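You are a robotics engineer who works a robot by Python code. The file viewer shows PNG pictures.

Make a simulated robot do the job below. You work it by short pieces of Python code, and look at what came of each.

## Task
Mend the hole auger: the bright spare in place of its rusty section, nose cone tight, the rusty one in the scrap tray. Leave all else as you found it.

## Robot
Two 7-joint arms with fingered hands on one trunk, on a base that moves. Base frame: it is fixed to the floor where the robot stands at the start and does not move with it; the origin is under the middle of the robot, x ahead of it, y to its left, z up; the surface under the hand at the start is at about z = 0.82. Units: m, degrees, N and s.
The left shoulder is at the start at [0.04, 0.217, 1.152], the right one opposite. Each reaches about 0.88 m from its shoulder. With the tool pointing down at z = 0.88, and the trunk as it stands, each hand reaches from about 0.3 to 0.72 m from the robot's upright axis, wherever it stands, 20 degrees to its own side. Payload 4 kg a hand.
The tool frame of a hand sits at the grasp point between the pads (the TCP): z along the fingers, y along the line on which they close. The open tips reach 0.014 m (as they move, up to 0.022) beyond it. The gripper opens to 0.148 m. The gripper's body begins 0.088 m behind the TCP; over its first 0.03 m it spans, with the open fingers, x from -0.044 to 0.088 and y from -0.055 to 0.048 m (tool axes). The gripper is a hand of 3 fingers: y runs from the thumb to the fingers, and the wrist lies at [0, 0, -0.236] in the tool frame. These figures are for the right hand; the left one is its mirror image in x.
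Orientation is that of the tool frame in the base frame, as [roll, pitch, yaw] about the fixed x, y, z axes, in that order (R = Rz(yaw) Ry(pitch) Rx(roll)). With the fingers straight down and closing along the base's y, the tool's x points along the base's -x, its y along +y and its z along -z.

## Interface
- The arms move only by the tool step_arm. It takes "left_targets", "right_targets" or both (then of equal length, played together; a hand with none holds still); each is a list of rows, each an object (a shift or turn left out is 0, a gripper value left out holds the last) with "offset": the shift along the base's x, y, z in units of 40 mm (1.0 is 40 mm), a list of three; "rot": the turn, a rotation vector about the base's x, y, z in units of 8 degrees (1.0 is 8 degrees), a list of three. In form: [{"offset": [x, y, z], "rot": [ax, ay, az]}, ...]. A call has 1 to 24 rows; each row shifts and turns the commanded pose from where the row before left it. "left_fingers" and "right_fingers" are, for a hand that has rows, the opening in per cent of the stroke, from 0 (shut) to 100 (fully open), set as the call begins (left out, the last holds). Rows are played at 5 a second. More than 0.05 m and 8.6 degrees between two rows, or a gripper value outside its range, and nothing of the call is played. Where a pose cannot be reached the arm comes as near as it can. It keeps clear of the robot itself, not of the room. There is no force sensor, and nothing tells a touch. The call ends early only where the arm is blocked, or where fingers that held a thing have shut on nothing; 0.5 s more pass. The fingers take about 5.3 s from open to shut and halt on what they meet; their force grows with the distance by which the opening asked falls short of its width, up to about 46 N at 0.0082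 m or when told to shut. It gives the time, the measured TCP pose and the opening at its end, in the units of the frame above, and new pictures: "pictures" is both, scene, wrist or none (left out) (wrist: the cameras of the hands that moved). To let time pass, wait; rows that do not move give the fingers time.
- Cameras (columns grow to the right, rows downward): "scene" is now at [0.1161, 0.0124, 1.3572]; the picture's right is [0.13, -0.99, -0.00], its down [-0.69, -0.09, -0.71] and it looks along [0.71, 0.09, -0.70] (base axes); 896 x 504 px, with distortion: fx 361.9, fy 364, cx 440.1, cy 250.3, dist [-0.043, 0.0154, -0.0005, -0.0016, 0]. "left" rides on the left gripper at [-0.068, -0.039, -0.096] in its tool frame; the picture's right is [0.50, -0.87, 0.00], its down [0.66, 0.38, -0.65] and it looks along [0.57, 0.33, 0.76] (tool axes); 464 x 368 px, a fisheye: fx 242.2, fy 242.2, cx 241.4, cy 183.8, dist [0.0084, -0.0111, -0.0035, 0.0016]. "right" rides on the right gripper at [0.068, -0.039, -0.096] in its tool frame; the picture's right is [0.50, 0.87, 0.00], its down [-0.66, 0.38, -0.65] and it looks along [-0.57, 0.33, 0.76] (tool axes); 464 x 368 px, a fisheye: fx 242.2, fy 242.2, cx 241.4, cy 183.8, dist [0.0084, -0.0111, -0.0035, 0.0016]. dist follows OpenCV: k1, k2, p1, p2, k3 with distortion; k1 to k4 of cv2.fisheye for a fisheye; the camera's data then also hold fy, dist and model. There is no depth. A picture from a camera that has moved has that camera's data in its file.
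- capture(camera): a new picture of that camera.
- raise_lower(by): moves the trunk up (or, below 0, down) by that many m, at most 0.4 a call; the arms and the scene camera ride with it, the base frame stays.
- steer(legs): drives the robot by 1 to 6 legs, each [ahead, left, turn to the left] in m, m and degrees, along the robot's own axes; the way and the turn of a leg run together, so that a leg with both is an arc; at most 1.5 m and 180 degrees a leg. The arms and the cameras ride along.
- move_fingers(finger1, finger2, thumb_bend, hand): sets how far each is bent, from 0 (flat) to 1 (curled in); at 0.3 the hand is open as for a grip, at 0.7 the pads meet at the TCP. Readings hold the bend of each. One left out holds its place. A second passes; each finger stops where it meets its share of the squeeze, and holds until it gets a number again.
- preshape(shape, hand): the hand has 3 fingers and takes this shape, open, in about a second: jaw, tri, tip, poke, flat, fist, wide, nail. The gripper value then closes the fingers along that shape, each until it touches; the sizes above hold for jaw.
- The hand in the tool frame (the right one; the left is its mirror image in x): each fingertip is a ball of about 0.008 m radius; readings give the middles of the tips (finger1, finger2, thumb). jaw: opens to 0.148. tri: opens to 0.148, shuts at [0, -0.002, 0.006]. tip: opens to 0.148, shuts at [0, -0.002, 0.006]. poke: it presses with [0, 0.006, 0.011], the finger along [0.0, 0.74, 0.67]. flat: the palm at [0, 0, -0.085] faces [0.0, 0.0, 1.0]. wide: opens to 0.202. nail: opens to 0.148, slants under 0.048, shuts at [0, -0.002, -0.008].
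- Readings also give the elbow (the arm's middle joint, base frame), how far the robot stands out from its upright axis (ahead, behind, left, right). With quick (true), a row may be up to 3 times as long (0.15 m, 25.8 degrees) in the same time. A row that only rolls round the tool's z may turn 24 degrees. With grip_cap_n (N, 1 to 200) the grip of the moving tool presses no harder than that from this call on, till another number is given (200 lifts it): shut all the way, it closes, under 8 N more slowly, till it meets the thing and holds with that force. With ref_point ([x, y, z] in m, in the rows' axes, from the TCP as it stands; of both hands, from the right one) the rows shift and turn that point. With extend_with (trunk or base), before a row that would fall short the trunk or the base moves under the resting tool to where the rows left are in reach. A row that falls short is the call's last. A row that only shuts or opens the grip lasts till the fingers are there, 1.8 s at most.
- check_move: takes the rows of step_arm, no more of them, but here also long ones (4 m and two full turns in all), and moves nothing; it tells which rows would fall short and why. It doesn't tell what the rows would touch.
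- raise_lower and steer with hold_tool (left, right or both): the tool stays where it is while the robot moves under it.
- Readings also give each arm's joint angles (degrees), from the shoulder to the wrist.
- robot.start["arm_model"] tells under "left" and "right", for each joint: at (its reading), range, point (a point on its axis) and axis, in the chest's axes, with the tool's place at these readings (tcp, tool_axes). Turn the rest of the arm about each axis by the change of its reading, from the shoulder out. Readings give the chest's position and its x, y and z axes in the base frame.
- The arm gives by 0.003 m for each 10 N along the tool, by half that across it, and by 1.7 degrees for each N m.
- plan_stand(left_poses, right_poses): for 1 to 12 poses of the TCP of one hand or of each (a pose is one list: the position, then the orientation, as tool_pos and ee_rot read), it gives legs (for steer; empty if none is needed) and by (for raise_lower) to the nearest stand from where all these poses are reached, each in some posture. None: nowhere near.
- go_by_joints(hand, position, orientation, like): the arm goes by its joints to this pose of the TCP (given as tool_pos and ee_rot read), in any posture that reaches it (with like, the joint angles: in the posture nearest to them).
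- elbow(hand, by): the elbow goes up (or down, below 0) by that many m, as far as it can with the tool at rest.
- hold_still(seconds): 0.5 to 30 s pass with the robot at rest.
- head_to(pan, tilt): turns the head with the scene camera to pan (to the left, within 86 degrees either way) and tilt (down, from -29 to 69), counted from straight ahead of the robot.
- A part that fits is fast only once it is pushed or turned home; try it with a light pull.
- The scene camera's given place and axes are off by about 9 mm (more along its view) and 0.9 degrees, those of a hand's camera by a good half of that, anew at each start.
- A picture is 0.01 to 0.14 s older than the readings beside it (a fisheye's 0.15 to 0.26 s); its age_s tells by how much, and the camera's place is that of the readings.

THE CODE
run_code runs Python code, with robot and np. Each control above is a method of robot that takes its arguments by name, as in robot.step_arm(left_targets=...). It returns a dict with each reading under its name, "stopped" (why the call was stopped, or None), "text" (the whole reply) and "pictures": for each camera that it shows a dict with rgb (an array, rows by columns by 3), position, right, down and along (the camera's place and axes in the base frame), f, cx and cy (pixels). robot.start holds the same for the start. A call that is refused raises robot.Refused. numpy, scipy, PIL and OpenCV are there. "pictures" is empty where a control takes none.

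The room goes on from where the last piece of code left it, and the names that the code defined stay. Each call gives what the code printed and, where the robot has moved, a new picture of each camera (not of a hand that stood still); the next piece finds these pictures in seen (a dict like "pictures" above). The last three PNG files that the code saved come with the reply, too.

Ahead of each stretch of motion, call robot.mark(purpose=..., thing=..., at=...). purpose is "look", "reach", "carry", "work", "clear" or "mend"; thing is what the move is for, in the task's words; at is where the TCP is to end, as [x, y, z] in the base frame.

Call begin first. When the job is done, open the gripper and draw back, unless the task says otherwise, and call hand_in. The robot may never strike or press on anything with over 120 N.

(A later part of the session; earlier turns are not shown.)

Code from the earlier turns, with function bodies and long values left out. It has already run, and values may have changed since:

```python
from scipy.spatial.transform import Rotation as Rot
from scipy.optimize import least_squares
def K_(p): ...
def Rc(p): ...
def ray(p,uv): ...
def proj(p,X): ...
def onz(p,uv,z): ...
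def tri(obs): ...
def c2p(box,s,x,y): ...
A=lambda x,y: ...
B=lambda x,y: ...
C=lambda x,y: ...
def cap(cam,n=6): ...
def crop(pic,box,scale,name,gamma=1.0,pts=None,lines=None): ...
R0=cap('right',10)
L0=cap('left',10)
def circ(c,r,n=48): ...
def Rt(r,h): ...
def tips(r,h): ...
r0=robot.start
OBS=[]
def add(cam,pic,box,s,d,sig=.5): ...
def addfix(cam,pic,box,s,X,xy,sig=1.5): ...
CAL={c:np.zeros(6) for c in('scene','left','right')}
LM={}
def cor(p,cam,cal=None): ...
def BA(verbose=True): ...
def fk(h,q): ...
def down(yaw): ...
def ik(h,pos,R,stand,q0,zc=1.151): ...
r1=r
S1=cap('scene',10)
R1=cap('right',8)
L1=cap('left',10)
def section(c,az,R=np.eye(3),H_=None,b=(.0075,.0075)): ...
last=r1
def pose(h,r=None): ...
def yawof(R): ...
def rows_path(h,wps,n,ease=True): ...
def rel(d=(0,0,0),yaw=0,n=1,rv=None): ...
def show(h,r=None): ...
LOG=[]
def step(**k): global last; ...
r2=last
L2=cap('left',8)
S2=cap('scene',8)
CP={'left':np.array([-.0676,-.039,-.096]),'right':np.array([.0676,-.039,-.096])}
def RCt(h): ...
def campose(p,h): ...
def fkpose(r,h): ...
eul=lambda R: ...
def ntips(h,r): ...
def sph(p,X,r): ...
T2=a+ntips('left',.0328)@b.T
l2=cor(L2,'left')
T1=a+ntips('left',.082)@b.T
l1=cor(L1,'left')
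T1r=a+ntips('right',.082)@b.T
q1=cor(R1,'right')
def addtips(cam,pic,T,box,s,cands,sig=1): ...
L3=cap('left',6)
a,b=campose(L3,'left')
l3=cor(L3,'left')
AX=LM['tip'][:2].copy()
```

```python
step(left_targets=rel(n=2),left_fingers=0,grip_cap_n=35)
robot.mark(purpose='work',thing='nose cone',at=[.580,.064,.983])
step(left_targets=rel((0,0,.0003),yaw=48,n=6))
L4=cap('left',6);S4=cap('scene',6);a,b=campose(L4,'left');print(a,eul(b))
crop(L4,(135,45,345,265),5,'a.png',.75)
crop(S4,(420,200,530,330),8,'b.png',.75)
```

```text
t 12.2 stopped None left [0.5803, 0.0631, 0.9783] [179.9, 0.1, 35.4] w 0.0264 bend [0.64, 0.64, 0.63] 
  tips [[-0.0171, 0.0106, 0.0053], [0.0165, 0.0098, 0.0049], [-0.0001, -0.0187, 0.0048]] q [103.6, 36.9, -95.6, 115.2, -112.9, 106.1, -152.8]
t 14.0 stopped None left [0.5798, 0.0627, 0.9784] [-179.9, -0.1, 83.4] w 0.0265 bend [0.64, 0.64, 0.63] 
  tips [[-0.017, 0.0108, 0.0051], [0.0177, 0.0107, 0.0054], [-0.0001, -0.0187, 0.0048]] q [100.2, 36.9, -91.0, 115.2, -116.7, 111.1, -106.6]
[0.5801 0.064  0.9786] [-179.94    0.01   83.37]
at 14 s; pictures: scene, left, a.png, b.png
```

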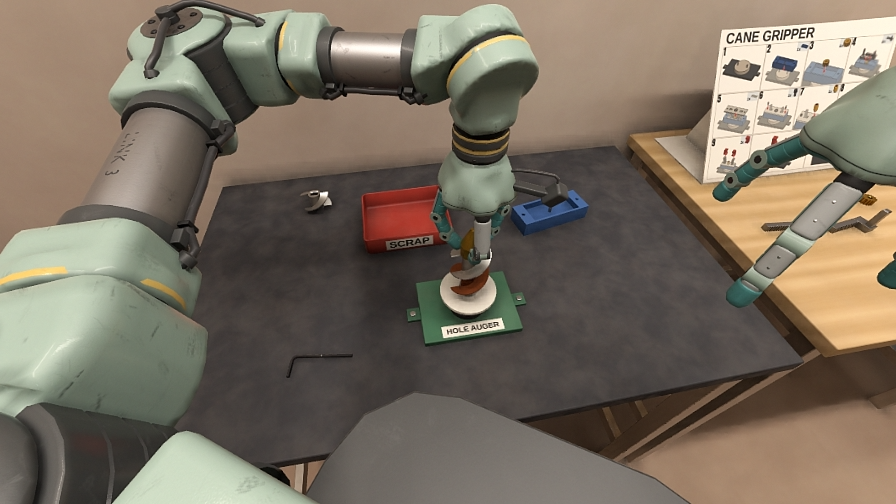

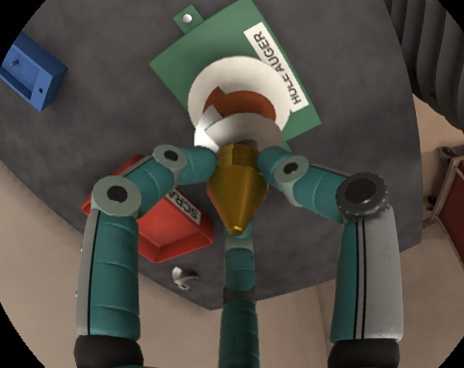

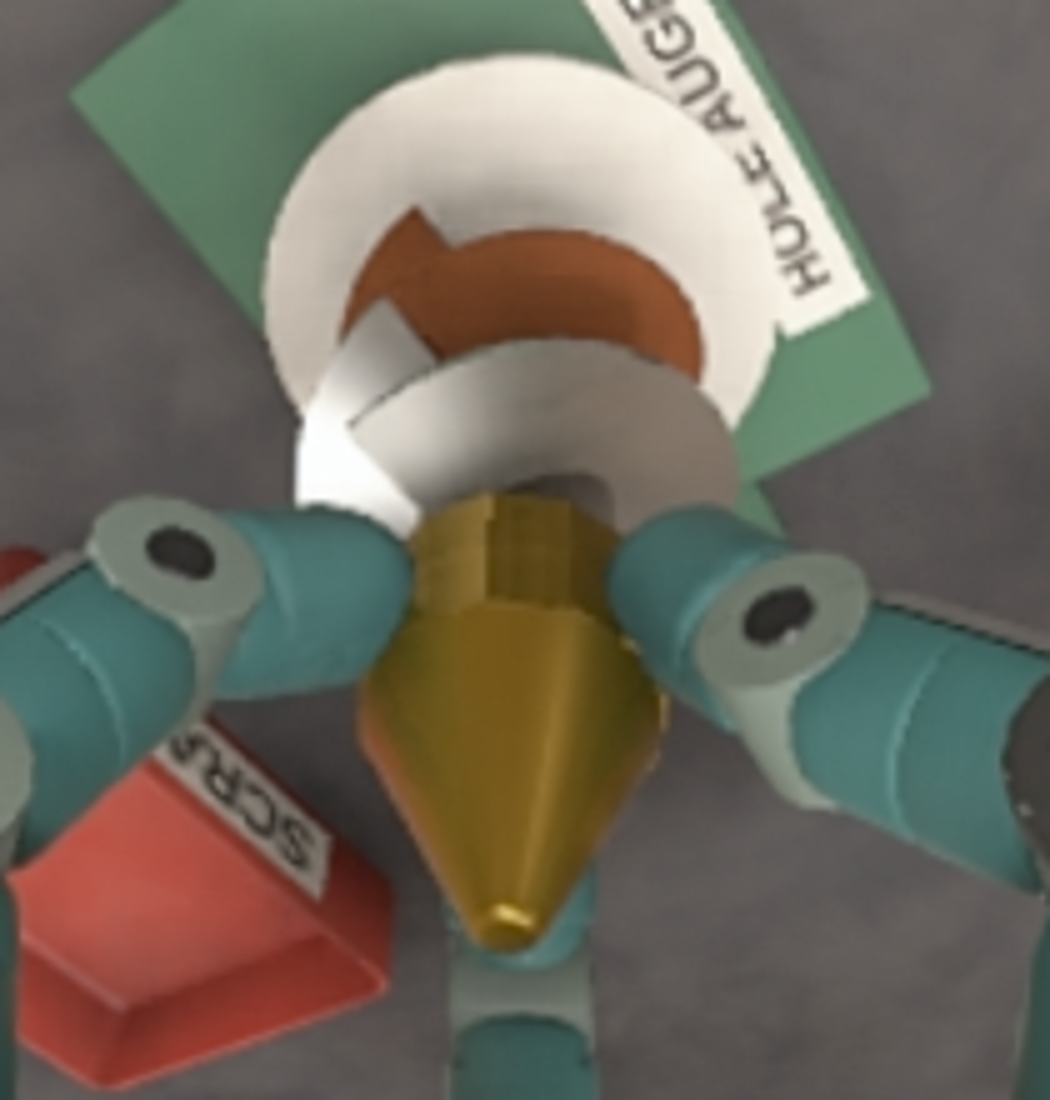

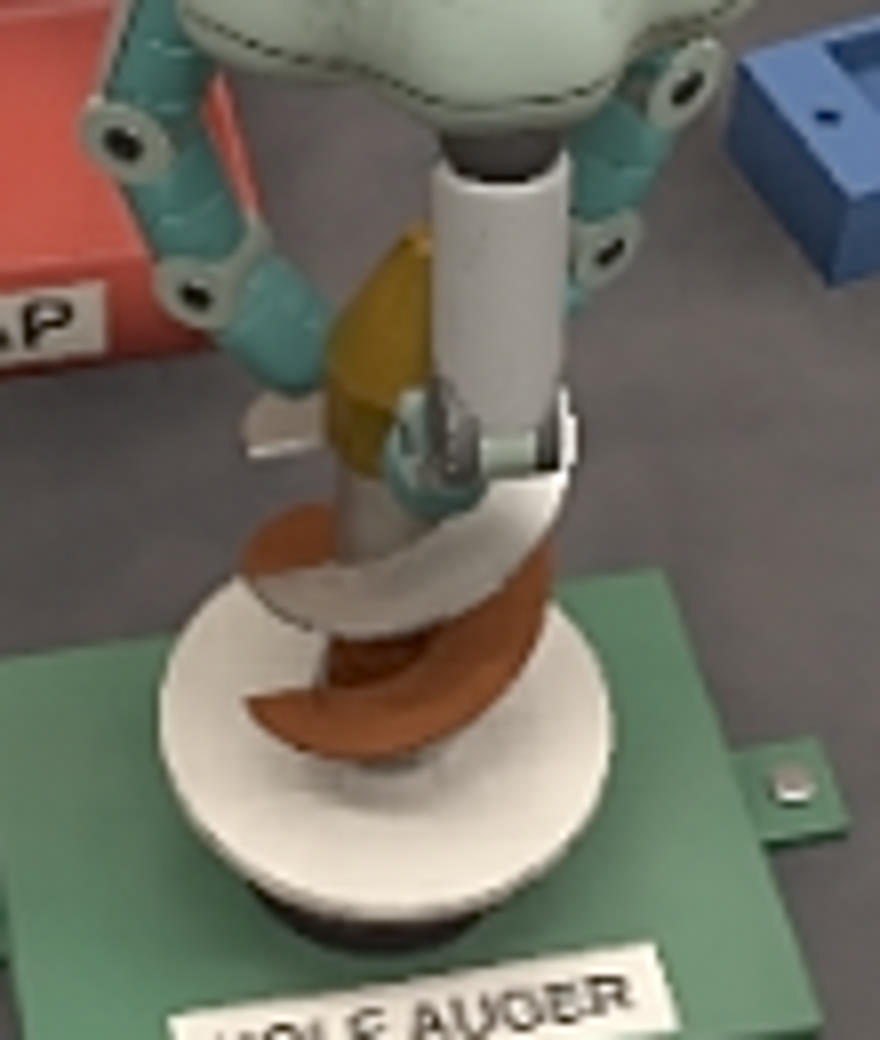

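```python
rows=rel((0,0,.002),yaw=264,n=14)
try:
    step(left_targets=rows)
except robot.Refused as e:
    print('refused',e)
    step(left_targets=rel(yaw=124,n=6)+rel((0,0,.001),yaw=8)+rel(yaw=124,n=6)+rel((0,0,.001),yaw=8))
print([l for l in last['text'].split('\n') if 'allow' in l])
L5=cap('left',6);S5=cap('scene',6);a,b=campose(L5,'left');print(a,eul(b),fkpose(last,'left')[0],fkpose(LOG[-2],'left')[0],fkpose(LOG[-4],'left')[0])
crop(L5,(135,45,345,265),5,'a.png',.75)
crop(S5,(420,200,530,330),8,'b.png',.75)
```

```text
t 17.4 stopped None left [0.5797, 0.0635, 0.9804] [-179.9, 0.5, -12.4] w 0.0266 bend [0.64, 0.64, 0.63] 
  tips [[-0.0178, 0.0094, 0.0043], [0.0177, 0.0107, 0.0054], [0.0, -0.02, 0.005]] q [86.0, 34.9, -70.6, 114.7, -136.7, 136.0, 144.1]
["left joints allow a turn about the tool's z of: [330.0, -50.0]"]
[0.5793 0.0644 0.9796] [-179.98    0.44  -12.4 ] [0.5765 0.0653 0.9828] [0.5757 0.0661 0.9818] [0.5756 0.0655 0.9829]
at 17 s; pictures: scene, left, a.png, b.png
```

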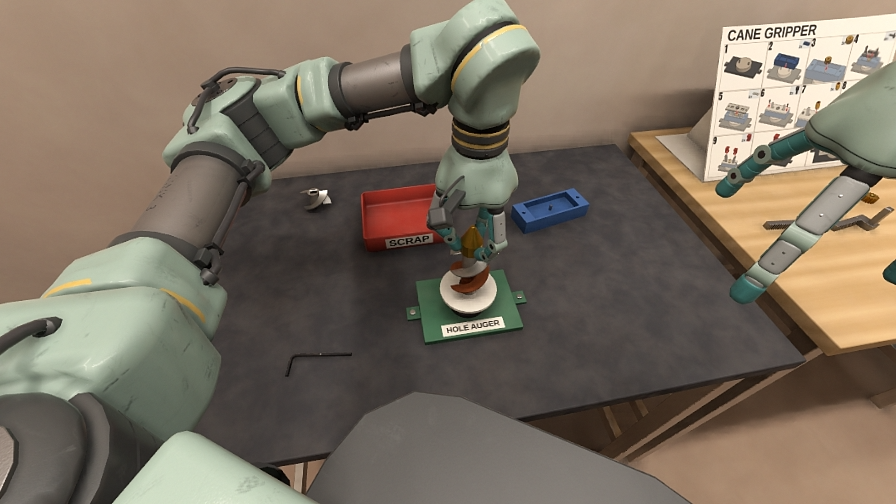

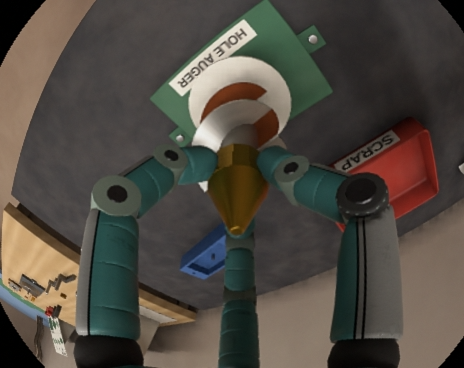

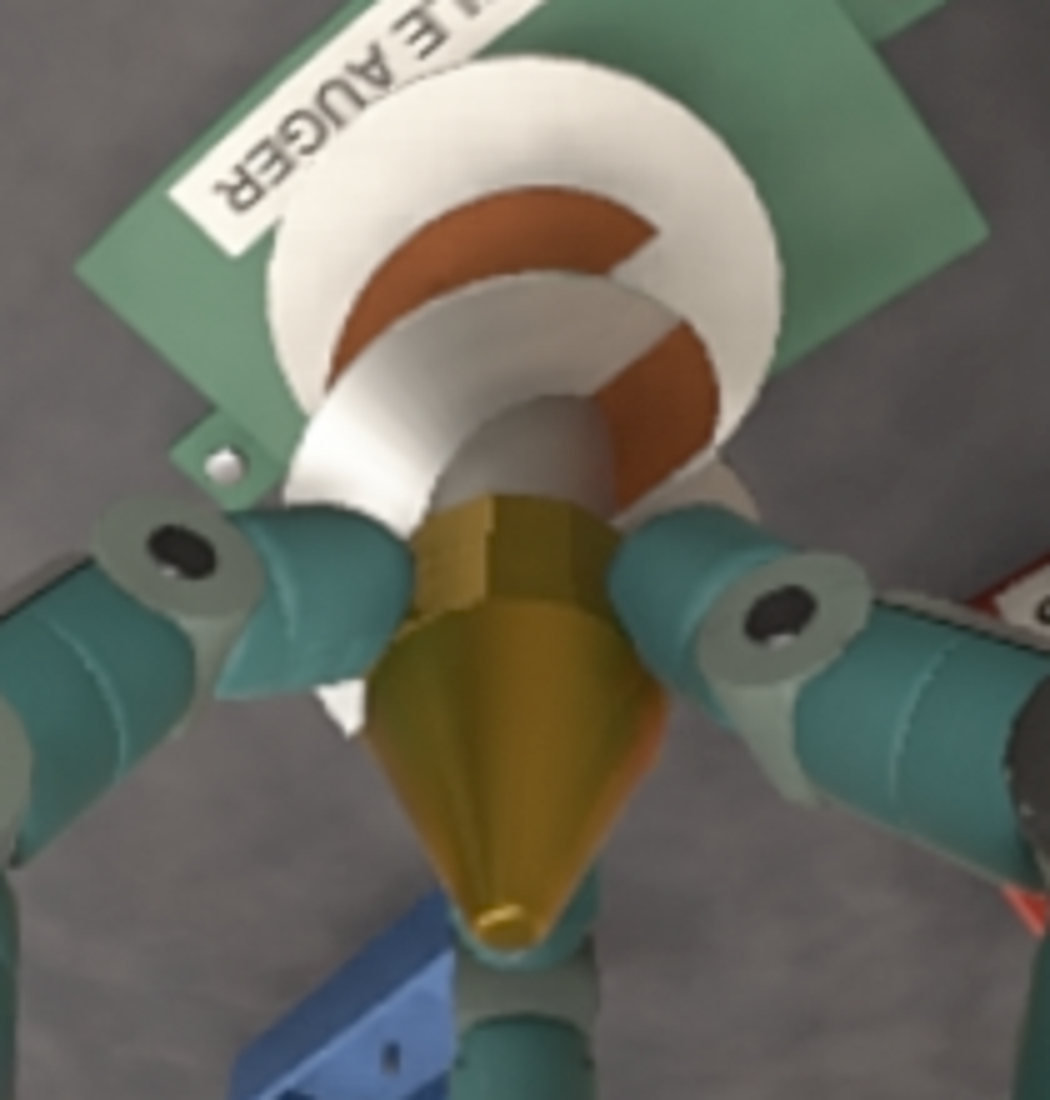

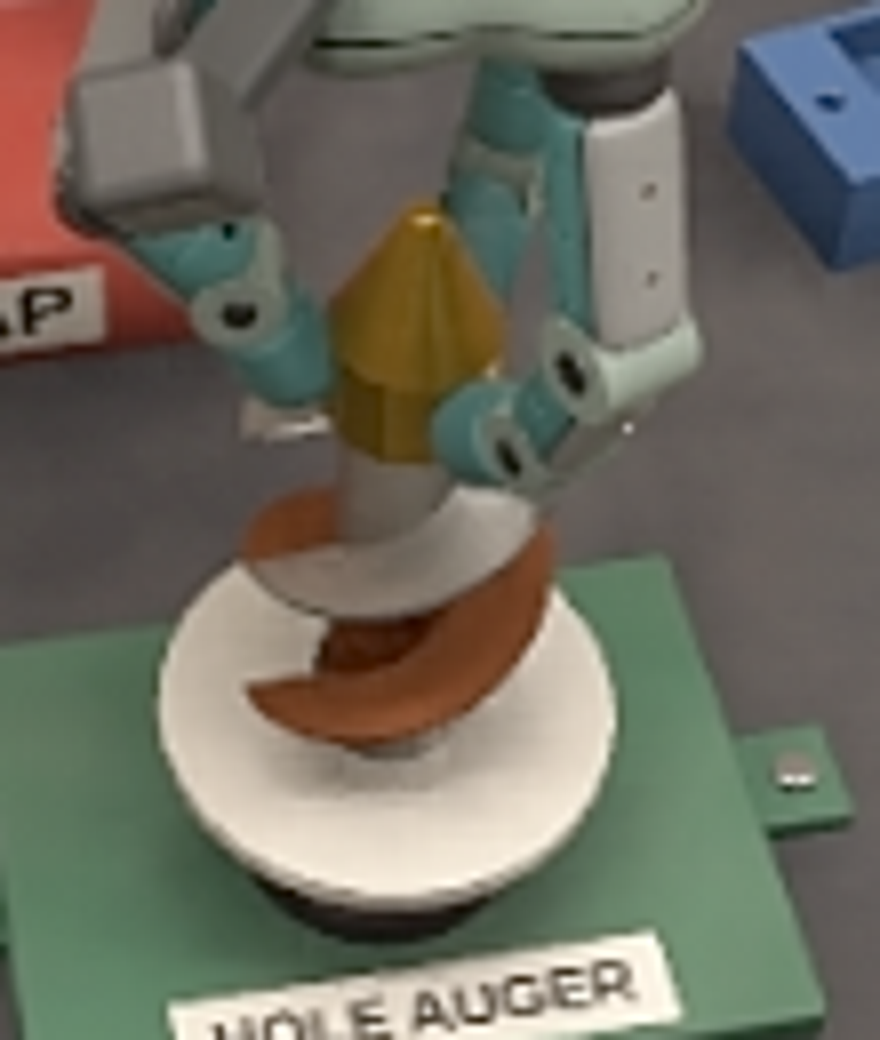

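```python
def st(h):
    print('   fk',fkpose(last,h)[0],[l for l in last['text'].split('\n') if 'allow' in l],last['chest position'])
step(left_targets=rel((0,0,.0002),yaw=40,n=3));st('left')
if last['left_tool_pos'][2]<.9825:
    step(left_targets=rel(n=1),left_fingers=28);st('left')
    Lx=cap('left',4);crop(Lx,(135,45,345,265),5,'a.png',.75)
    step(left_targets=rel((0,0,-.0005),yaw=-360,n=16));st('left')
    Ly=cap('left',4);crop(Ly,(135,45,345,265),5,'b.png',.75)
```

```text
t 18.5 stopped None left [0.5793, 0.0635, 0.9806] [179.9, 0.3, 27.8] w 0.027 bend [0.64, 0.64, 0.63] 
  tips [[-0.0172, 0.0093, 0.0046], [0.0176, 0.0095, 0.0046], [0.0, -0.02, 0.005]] q [80.0, 32.9, -62.2, 115.1, -149.9, 149.5, 174.4]
   fk [0.5765 0.0654 0.9827] ["left joints allow a turn about the tool's z of: [360.0, -10.0]"] [0.1504, 0.2113, 1.1472]
t 19.7 stopped None left [0.5783, 0.0623, 0.9812] [179.6, 0.3, 27.4] w 0.0416 bend [0.59, 0.59, 0.59] 
  tips [[-0.0241, 0.0138, 0.0056], [0.0253, 0.0141, 0.0056], [-0.0002, -0.0276, 0.0061]] q [80.0, 32.8, -62.1, 115.2, -150.1, 149.7, 174.1]
   fk [0.5753 0.0644 0.9835] ["left joints allow a turn about the tool's z of: [360.0, -10.0]"] [0.1496, 0.2107, 1.1472]
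t 23.5 stopped None left [0.5801, 0.0626, 0.9824] [179.7, 0.1, 27.1] w 0.0414 bend [0.59, 0.59, 0.59] 
  tips [[-0.0241, 0.0138, 0.0056], [0.0252, 0.0155, 0.0059], [-0.0002, -0.0276, 0.0061]] q [112.7, 35.6, -106.7, 115.1, -103.6, 95.0, -158.2]
   fk [0.577  0.0646 0.9838] ["left joints allow a turn about the tool's z of: [10.0, -360.0]"] [0.1496, 0.2108, 1.1472]
at 23 s; pictures: scene, left, a.png, b.png
```

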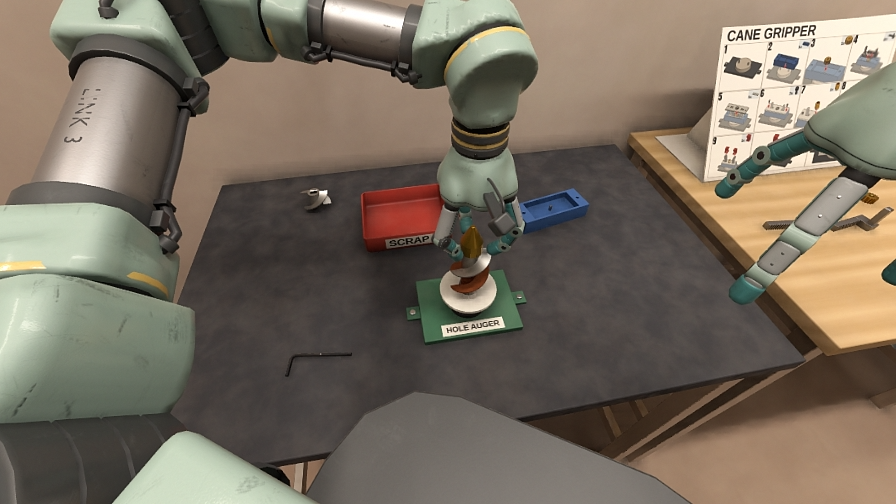

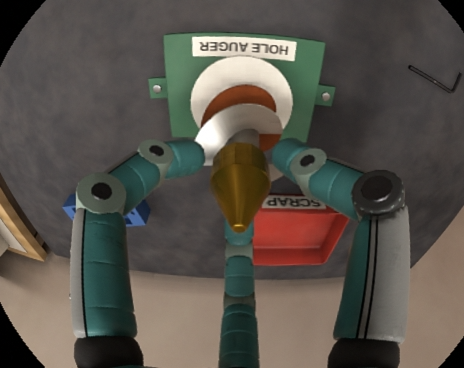

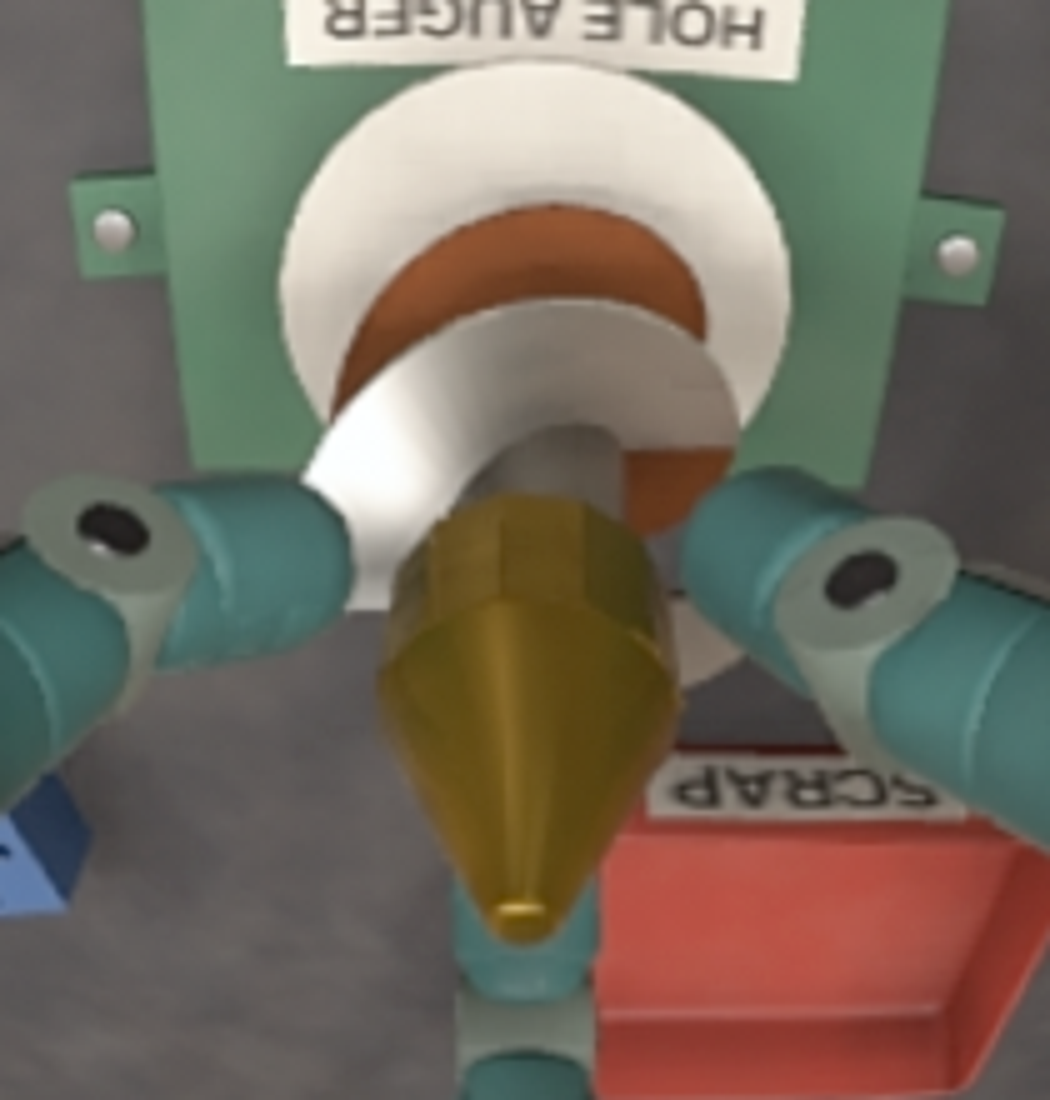

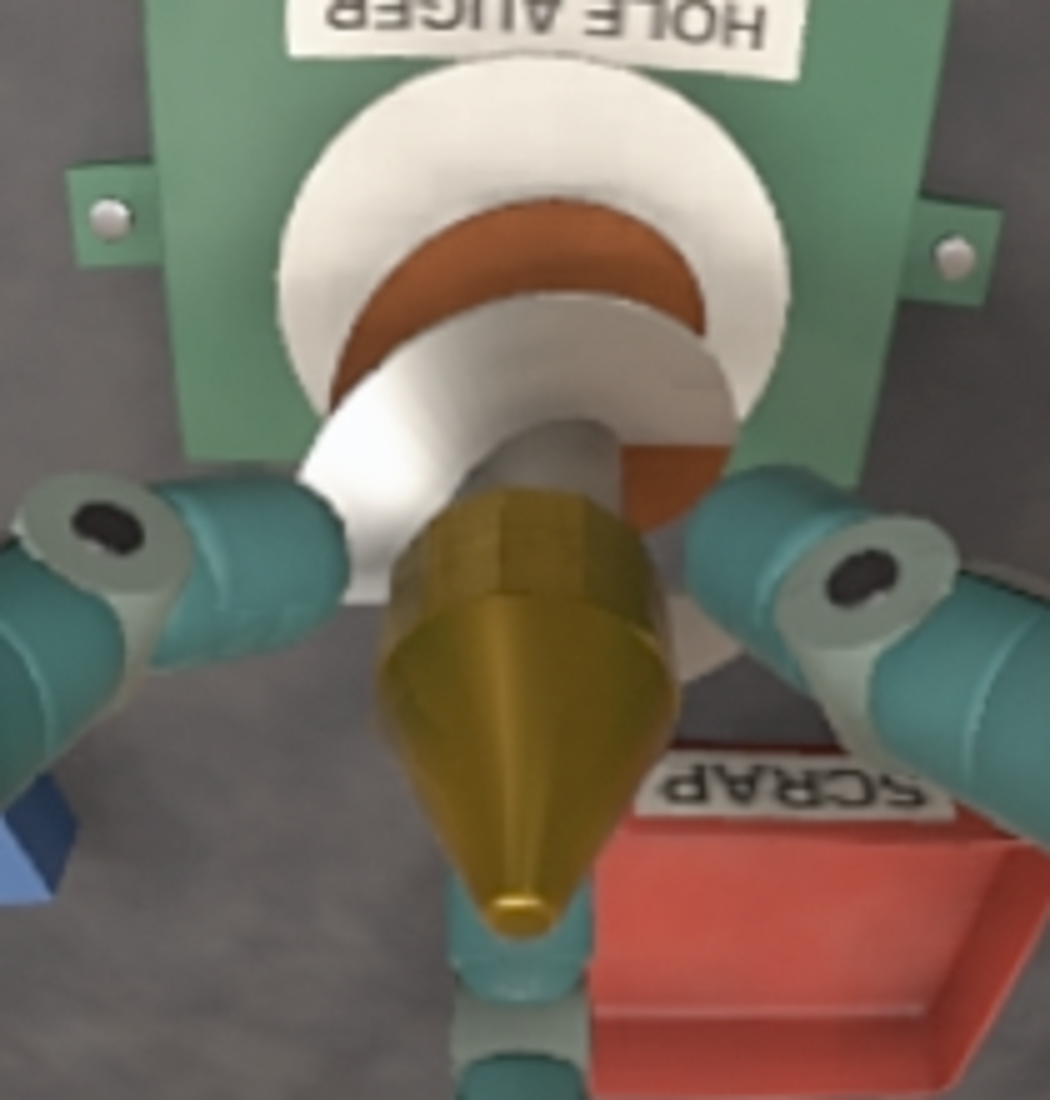

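```python
step(left_targets=rel((0,.0005,-.001),n=1),left_fingers=0,grip_cap_n=25);st('left')
Lx=cap('left',4);crop(Lx,(135,45,345,265),5,'a.png',.75)
step(left_targets=rel((0,0,.0035),yaw=330,n=15));st('left')
Ly=cap('left',4);crop(Ly,(135,45,345,265),5,'b.png',.75)
Sy=cap('scene',4);crop(Sy,(420,200,530,330),8,'c.png',.75)
```

```text
t 24.2 stopped None left [0.5802, 0.064, 0.9831] [179.7, 0.1, 27.4] w 0.0281 bend [0.62, 0.62, 0.63] 
  tips [[-0.0202, 0.0123, 0.0059], [0.0183, 0.0119, 0.0063], [-0.0003, -0.0223, 0.0061]] q [112.7, 35.7, -106.7, 115.2, -103.6, 95.1, -158.0]
   fk [0.5774 0.0655 0.9843] ["left joints allow a turn about the tool's z of: [10.0, -360.0]"] [0.1501, 0.2107, 1.1477]
t 27.7 stopped None left [0.5806, 0.0638, 0.9835] [-180.0, 0.1, -2.4] w 0.0277 bend [0.64, 0.64, 0.63] 
  tips [[-0.0176, 0.0096, 0.0052], [0.017, 0.0097, 0.0051], [-0.0004, -0.0201, 0.005]] q [85.3, 34.7, -69.3, 114.9, -138.5, 137.9, 152.9]
   fk [0.5761 0.0661 0.9844] ["left joints allow a turn about the tool's z of: [340.0, -40.0]"] [0.1491, 0.2116, 1.1471]
at 28 s; pictures: scene, left, a.png, b.png, c.png
```

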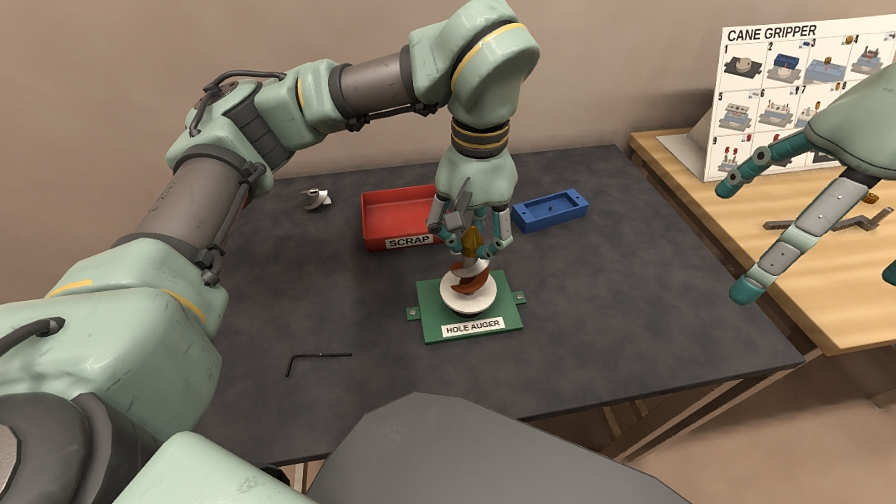

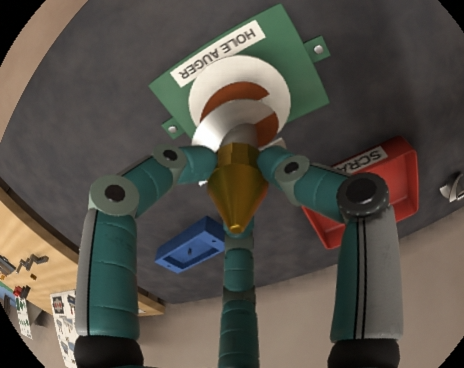

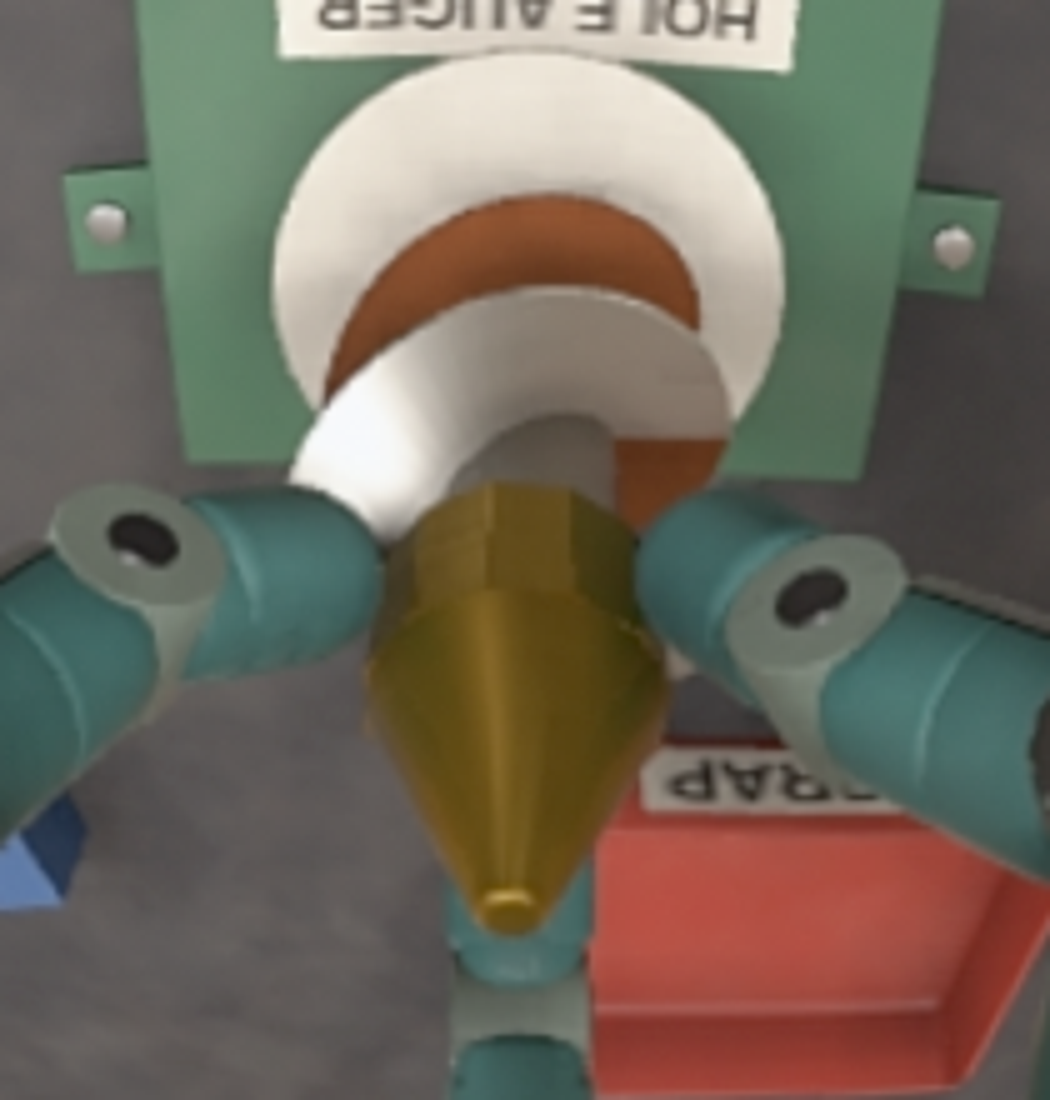

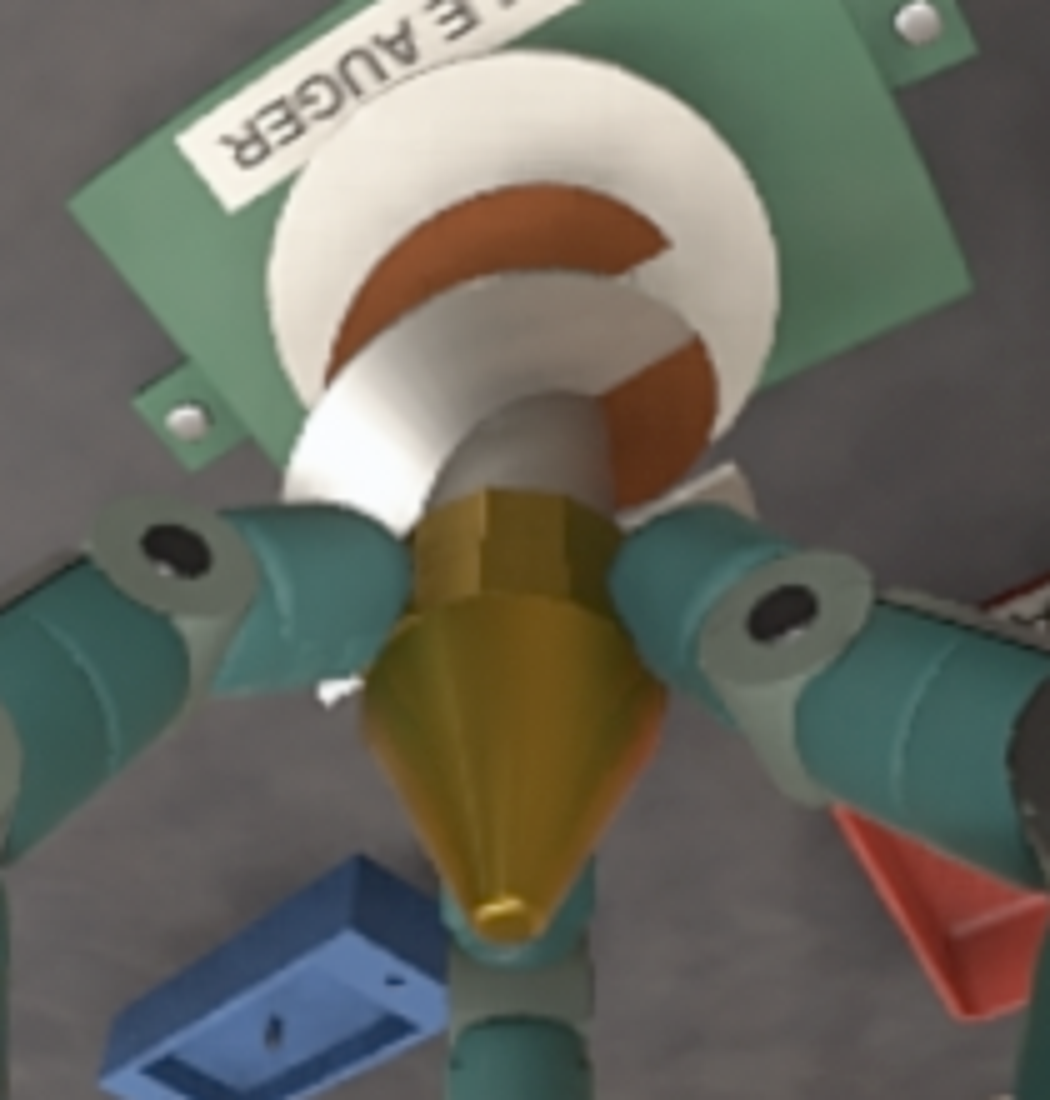

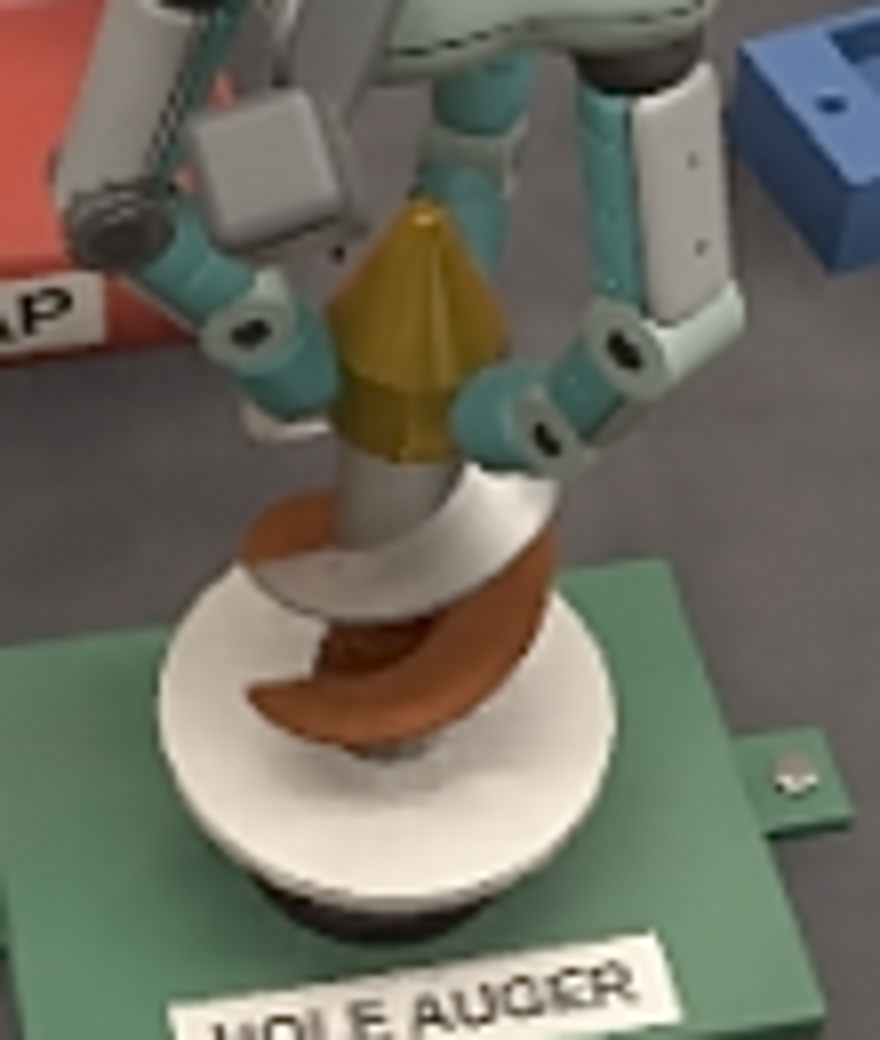

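```python
from scipy.ndimage import map_coordinates, gaussian_filter
L6,S6,L5b=Ly,Sy,Lx
def seg(a,b,n=14,m=.08): t=np.linspace(m,1-m,n)[:,None]; return LM[a]*(1-t)+LM[b]*t
DISC=[.8725,.045]
def world_edges():
    return [seg('gFL','gFR'),seg('gFR','gBR'),seg('gBR','gBL'),seg('gBL','gFL'),seg('lFL','lFR'),seg('lBL','lBR'),seg('lFL','lBL',4,.2),seg('lFR','lBR',4,.2),circ((*AX,DISC[0]),DISC[1],40)]
def findedges(p,curves,w=4,thr=12,mask=None,sg=.6):
    img=gaussian_filter(p['rgb'].astype(float),(sg,sg,0)); out=[]; s=np.arange(-w-1,w+1.01,.25)
    for ci,c in enumerate(curves):
        uv=proj(p,c); t=np.gradient(uv,axis=0); t/=np.linalg.norm(t,axis=1)[:,None]+1e-9; nn=np.c_[-t[:,1],t[:,0]]
        for i,(u,n) in enumerate(zip(uv,nn)):
            if not(6<u[0]<img.shape[1]-6 and 6<u[1]<img.shape[0]-6): continue
            q=u+s[:,None]*n; pr=np.stack([map_coordinates(img[...,k],[q[:,1],q[:,0]],order=1) for k in range(3)],1)
            g=np.linalg.norm(pr[4:]-pr[:-4],axis=1); g=np.convolve(g,[.25,.5,.25],'same'); ss=s[2:-2]
            k=np.argmax(g*np.exp(-.5*(ss/(w*.9))**2))
            while 0<k<len(g)-1 and (g[k+1]>g[k] or g[k-1]>g[k]): k+=1 if g[k+1]>g[k] else -1
            if k in(0,len(g)-1) or g[k]<thr: continue
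            lo,hi=max(0,k-4),min(len(g),k+5); ww=np.maximum(g[lo:hi]-.6*g[k],0); d=(ww*ss[lo:hi]).sum()/ww.sum()
            A_,B_=pr[max(0,k+2-7)],pr[min(len(pr)-1,k+2+7)]
            teal=lambda c:(c[1]-c[0]>12 and c[2]-c[0]>12 and abs(c[1]-c[2])<14)
            if teal(A_) or teal(B_): continue
            if mask is not None and not mask(ci,i,A_,B_): continue
            out.append((ci,i,u+d*n,n))
    return out
def shift(p,e): return cor(p,'x',{'x':e})
def pnp(pic,cam,verbose=True):
    p0=cor(pic,cam); C_=world_edges(); e=np.zeros(6)
    for w in(5,3,2):
        E=findedges(shift(p0,e),C_,w); X=np.array([C_[a][b] for a,b,_,_ in E]);U=np.array([x[2] for x in E]);N=np.array([x[3] for x in E])
        f=lambda e:np.r_[((proj(shift(p0,e),X)-U)*N).sum(1)/.4,e[:3]/.001,e[3:]/np.radians(.12)]
        s=least_squares(f,e,x_scale=.001,loss='cauchy',f_scale=1.5);e=s.x
    if verbose: print('pnp',len(E),'med',np.round(np.median(np.abs(s.fun[:-6]))*.4,2),np.round(e[:3]*1000,1),np.round(np.degrees(e[3:]),2))
    return shift(p0,e)
def toolpose(q,h):
    c=CAL[h]; Rn=Rc(q)@Rot.from_rotvec(c[3:]).as_matrix().T; pn=q['position']-Rn@c[:3]; R=Rn@RCt(h).T; return pn-R@CP[h],R
def onaxis(p,uv,ax=None):
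    ax=AX if ax is None else ax; d=ray(p,uv); t=((ax-p['position'][:2])@d[:2])/(d[:2]@d[:2]); return p['position']+t*d
for nm,pic,uv in [('L2',L2,c2p((150,15),7,626,1042)),('L3',L3,c2p((135,95),6,625,797)),('L4',L4,c2p((135,45),5,507,926)),('L5',L5,c2p((135,45),5,507,925)),('L5b',L5b,c2p((135,45),5,510,910)),('L6',L6,c2p((135,45),5,503,918))]:
    q=pnp(pic,'left'); a,b=toolpose(q,'left'); print(nm,'tool',a,eul(b),'tip',onaxis(q,uv))
crop(L6,(135,0,345,265),5,'a.png',.75,lines=[proj(q,c) for c in world_edges()])
for nm,pic,uv in [('S2',S2,c2p((420,170),8,423,479)),('S5',S5,c2p((420,200),8,425,215)),('S6',S6,c2p((420,200),8,424,213))]:
    q=pnp(pic,'scene'); print(nm,onaxis(q,uv))
```

```text
pnp 120 med 0.2 [-0.3 -0.5  0.5] [-0.01 -0.05 -0.04]
L2 tool [0.5767 0.0646 1.031 ] [-179.85   -0.23   35.63] tip [0.5802 0.0651 1.0066]
pnp 110 med 0.17 [ 1.1 -0.4 -1.3] [ 0.08  0.02 -0.06]
L3 tool [0.5789 0.0645 0.9814] [179.95   0.2   35.63] tip [0.5802 0.0651 1.0068]
pnp 103 med 0.27 [ 1.1  0.6 -1.3] [0.06 0.04 0.02]
L4 tool [0.5789 0.0644 0.9799] [-179.86    0.04   83.38] tip [0.5803 0.0649 1.0067]
pnp 104 med 0.26 [ 3.1  0.2 -1.3] [-0.02 -0.63  0.71]
L5 tool [0.5801 0.0661 0.9807] [179.99   0.42 -13.35] tip [0.5803 0.0651 1.0078]
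pnp 111 med 0.18 [ 0.7  0.2 -1.3] [ 0.04  0.   -0.06]
L5b tool [0.5793 0.0653 0.9822] [179.63   0.05  27.42] tip [0.5802 0.0649 1.0075]
pnp 115 med 0.18 [ 4.2  0.1 -2.1] [-0.03 -1.94  1.83]
L6 tool [0.5799 0.0664 0.9826] [179.79   0.16  -5.11] tip [0.5802 0.065  1.0087]
pnp 130 med 0.2 [-0.9 -0.2 -0.6] [ 0.    0.01 -0.06]
S2 [0.5799 0.0643 1.0068]
pnp 130 med 0.2 [-0.9 -0.1 -0.8] [ 0.01  0.01 -0.06]
S5 [0.58   0.0644 1.0078]
pnp 131 med 0.18 [-0.9  0.1 -1. ] [ 0.04  0.01 -0.03]
S6 [0.58   0.0645 1.0088]
at 28 s; pictures: a.png
```

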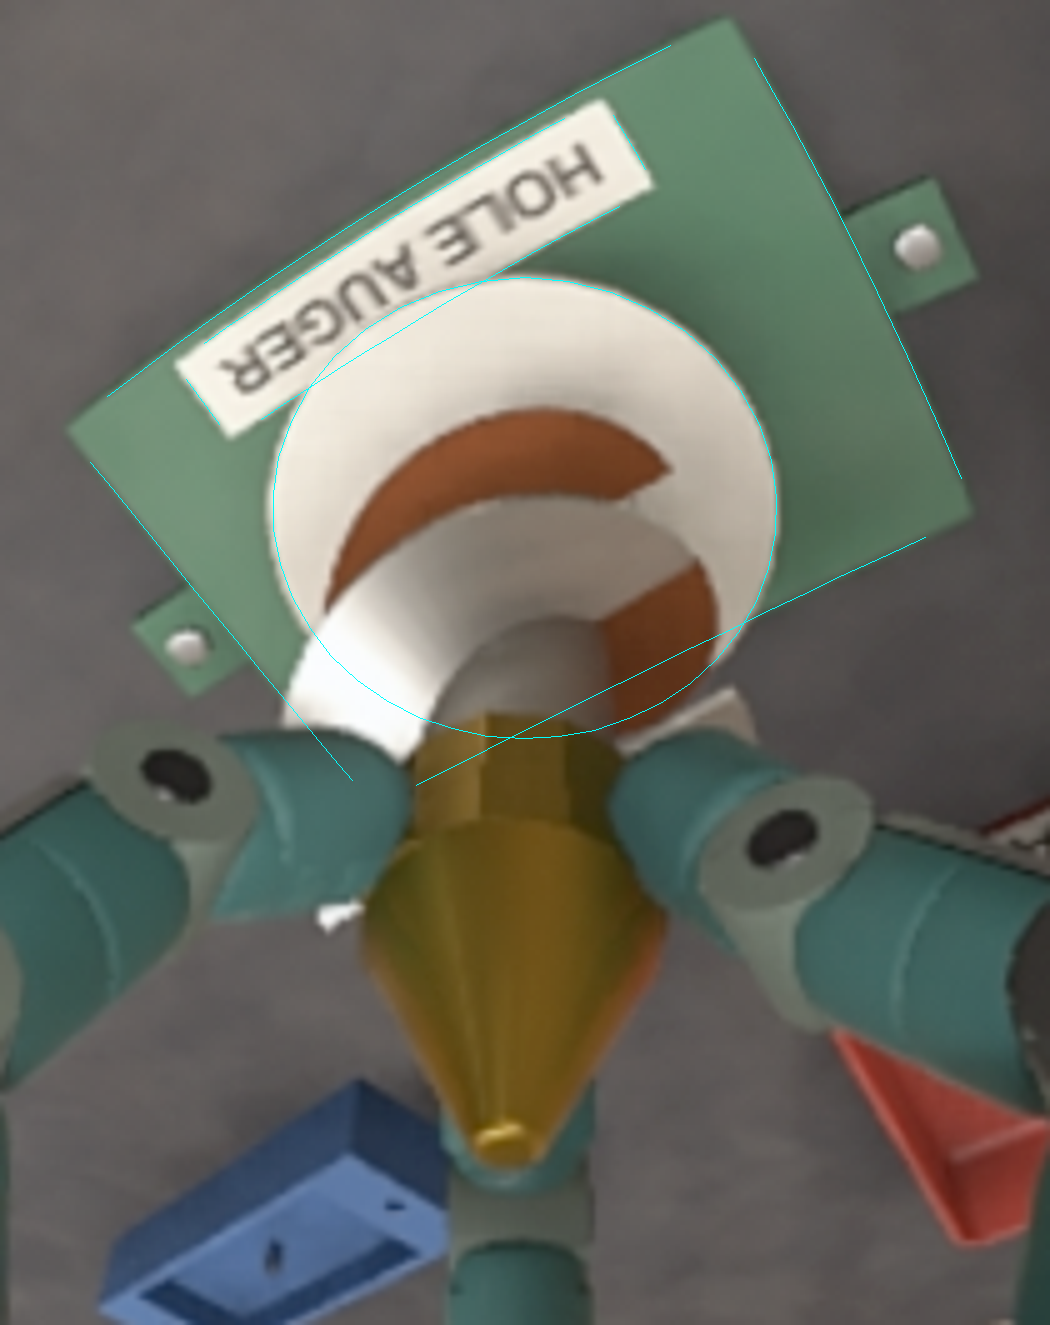

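```python
step(left_targets=rel((0,0,.002),yaw=30,n=4)+rel(n=1));st('left')
L7=cap('left',4);q=pnp(L7,'left');a,b=toolpose(q,'left');print(a,eul(b))
crop(L7,(135,45,345,265),5,'a.png',.75,lines=[proj(q,circ((*AX,1.0087),.003))])
```

```text
t 29.2 stopped None left [0.5798, 0.0646, 0.982] [-179.9, 0.1, 27.5] w 0.0277 bend [0.64, 0.64, 0.63] 
  tips [[-0.0176, 0.0096, 0.0052], [0.017, 0.0097, 0.0051], [-0.0004, -0.0201, 0.005]] q [80.8, 32.8, -62.3, 114.9, -150.1, 150.5, 173.6]
   fk [0.5765 0.0656 0.9852] ["left joints allow a turn about the tool's z of: [360.0, -10.0]"] [0.1499, 0.2108, 1.1447]
pnp 113 med 0.18 [ 2.2  0.5 -1.9] [ 0.01 -0.16 -0.05]
[0.5789 0.0653 0.9828] [-179.97    0.15   27.46]
at 29 s; pictures: scene, left, a.png
```

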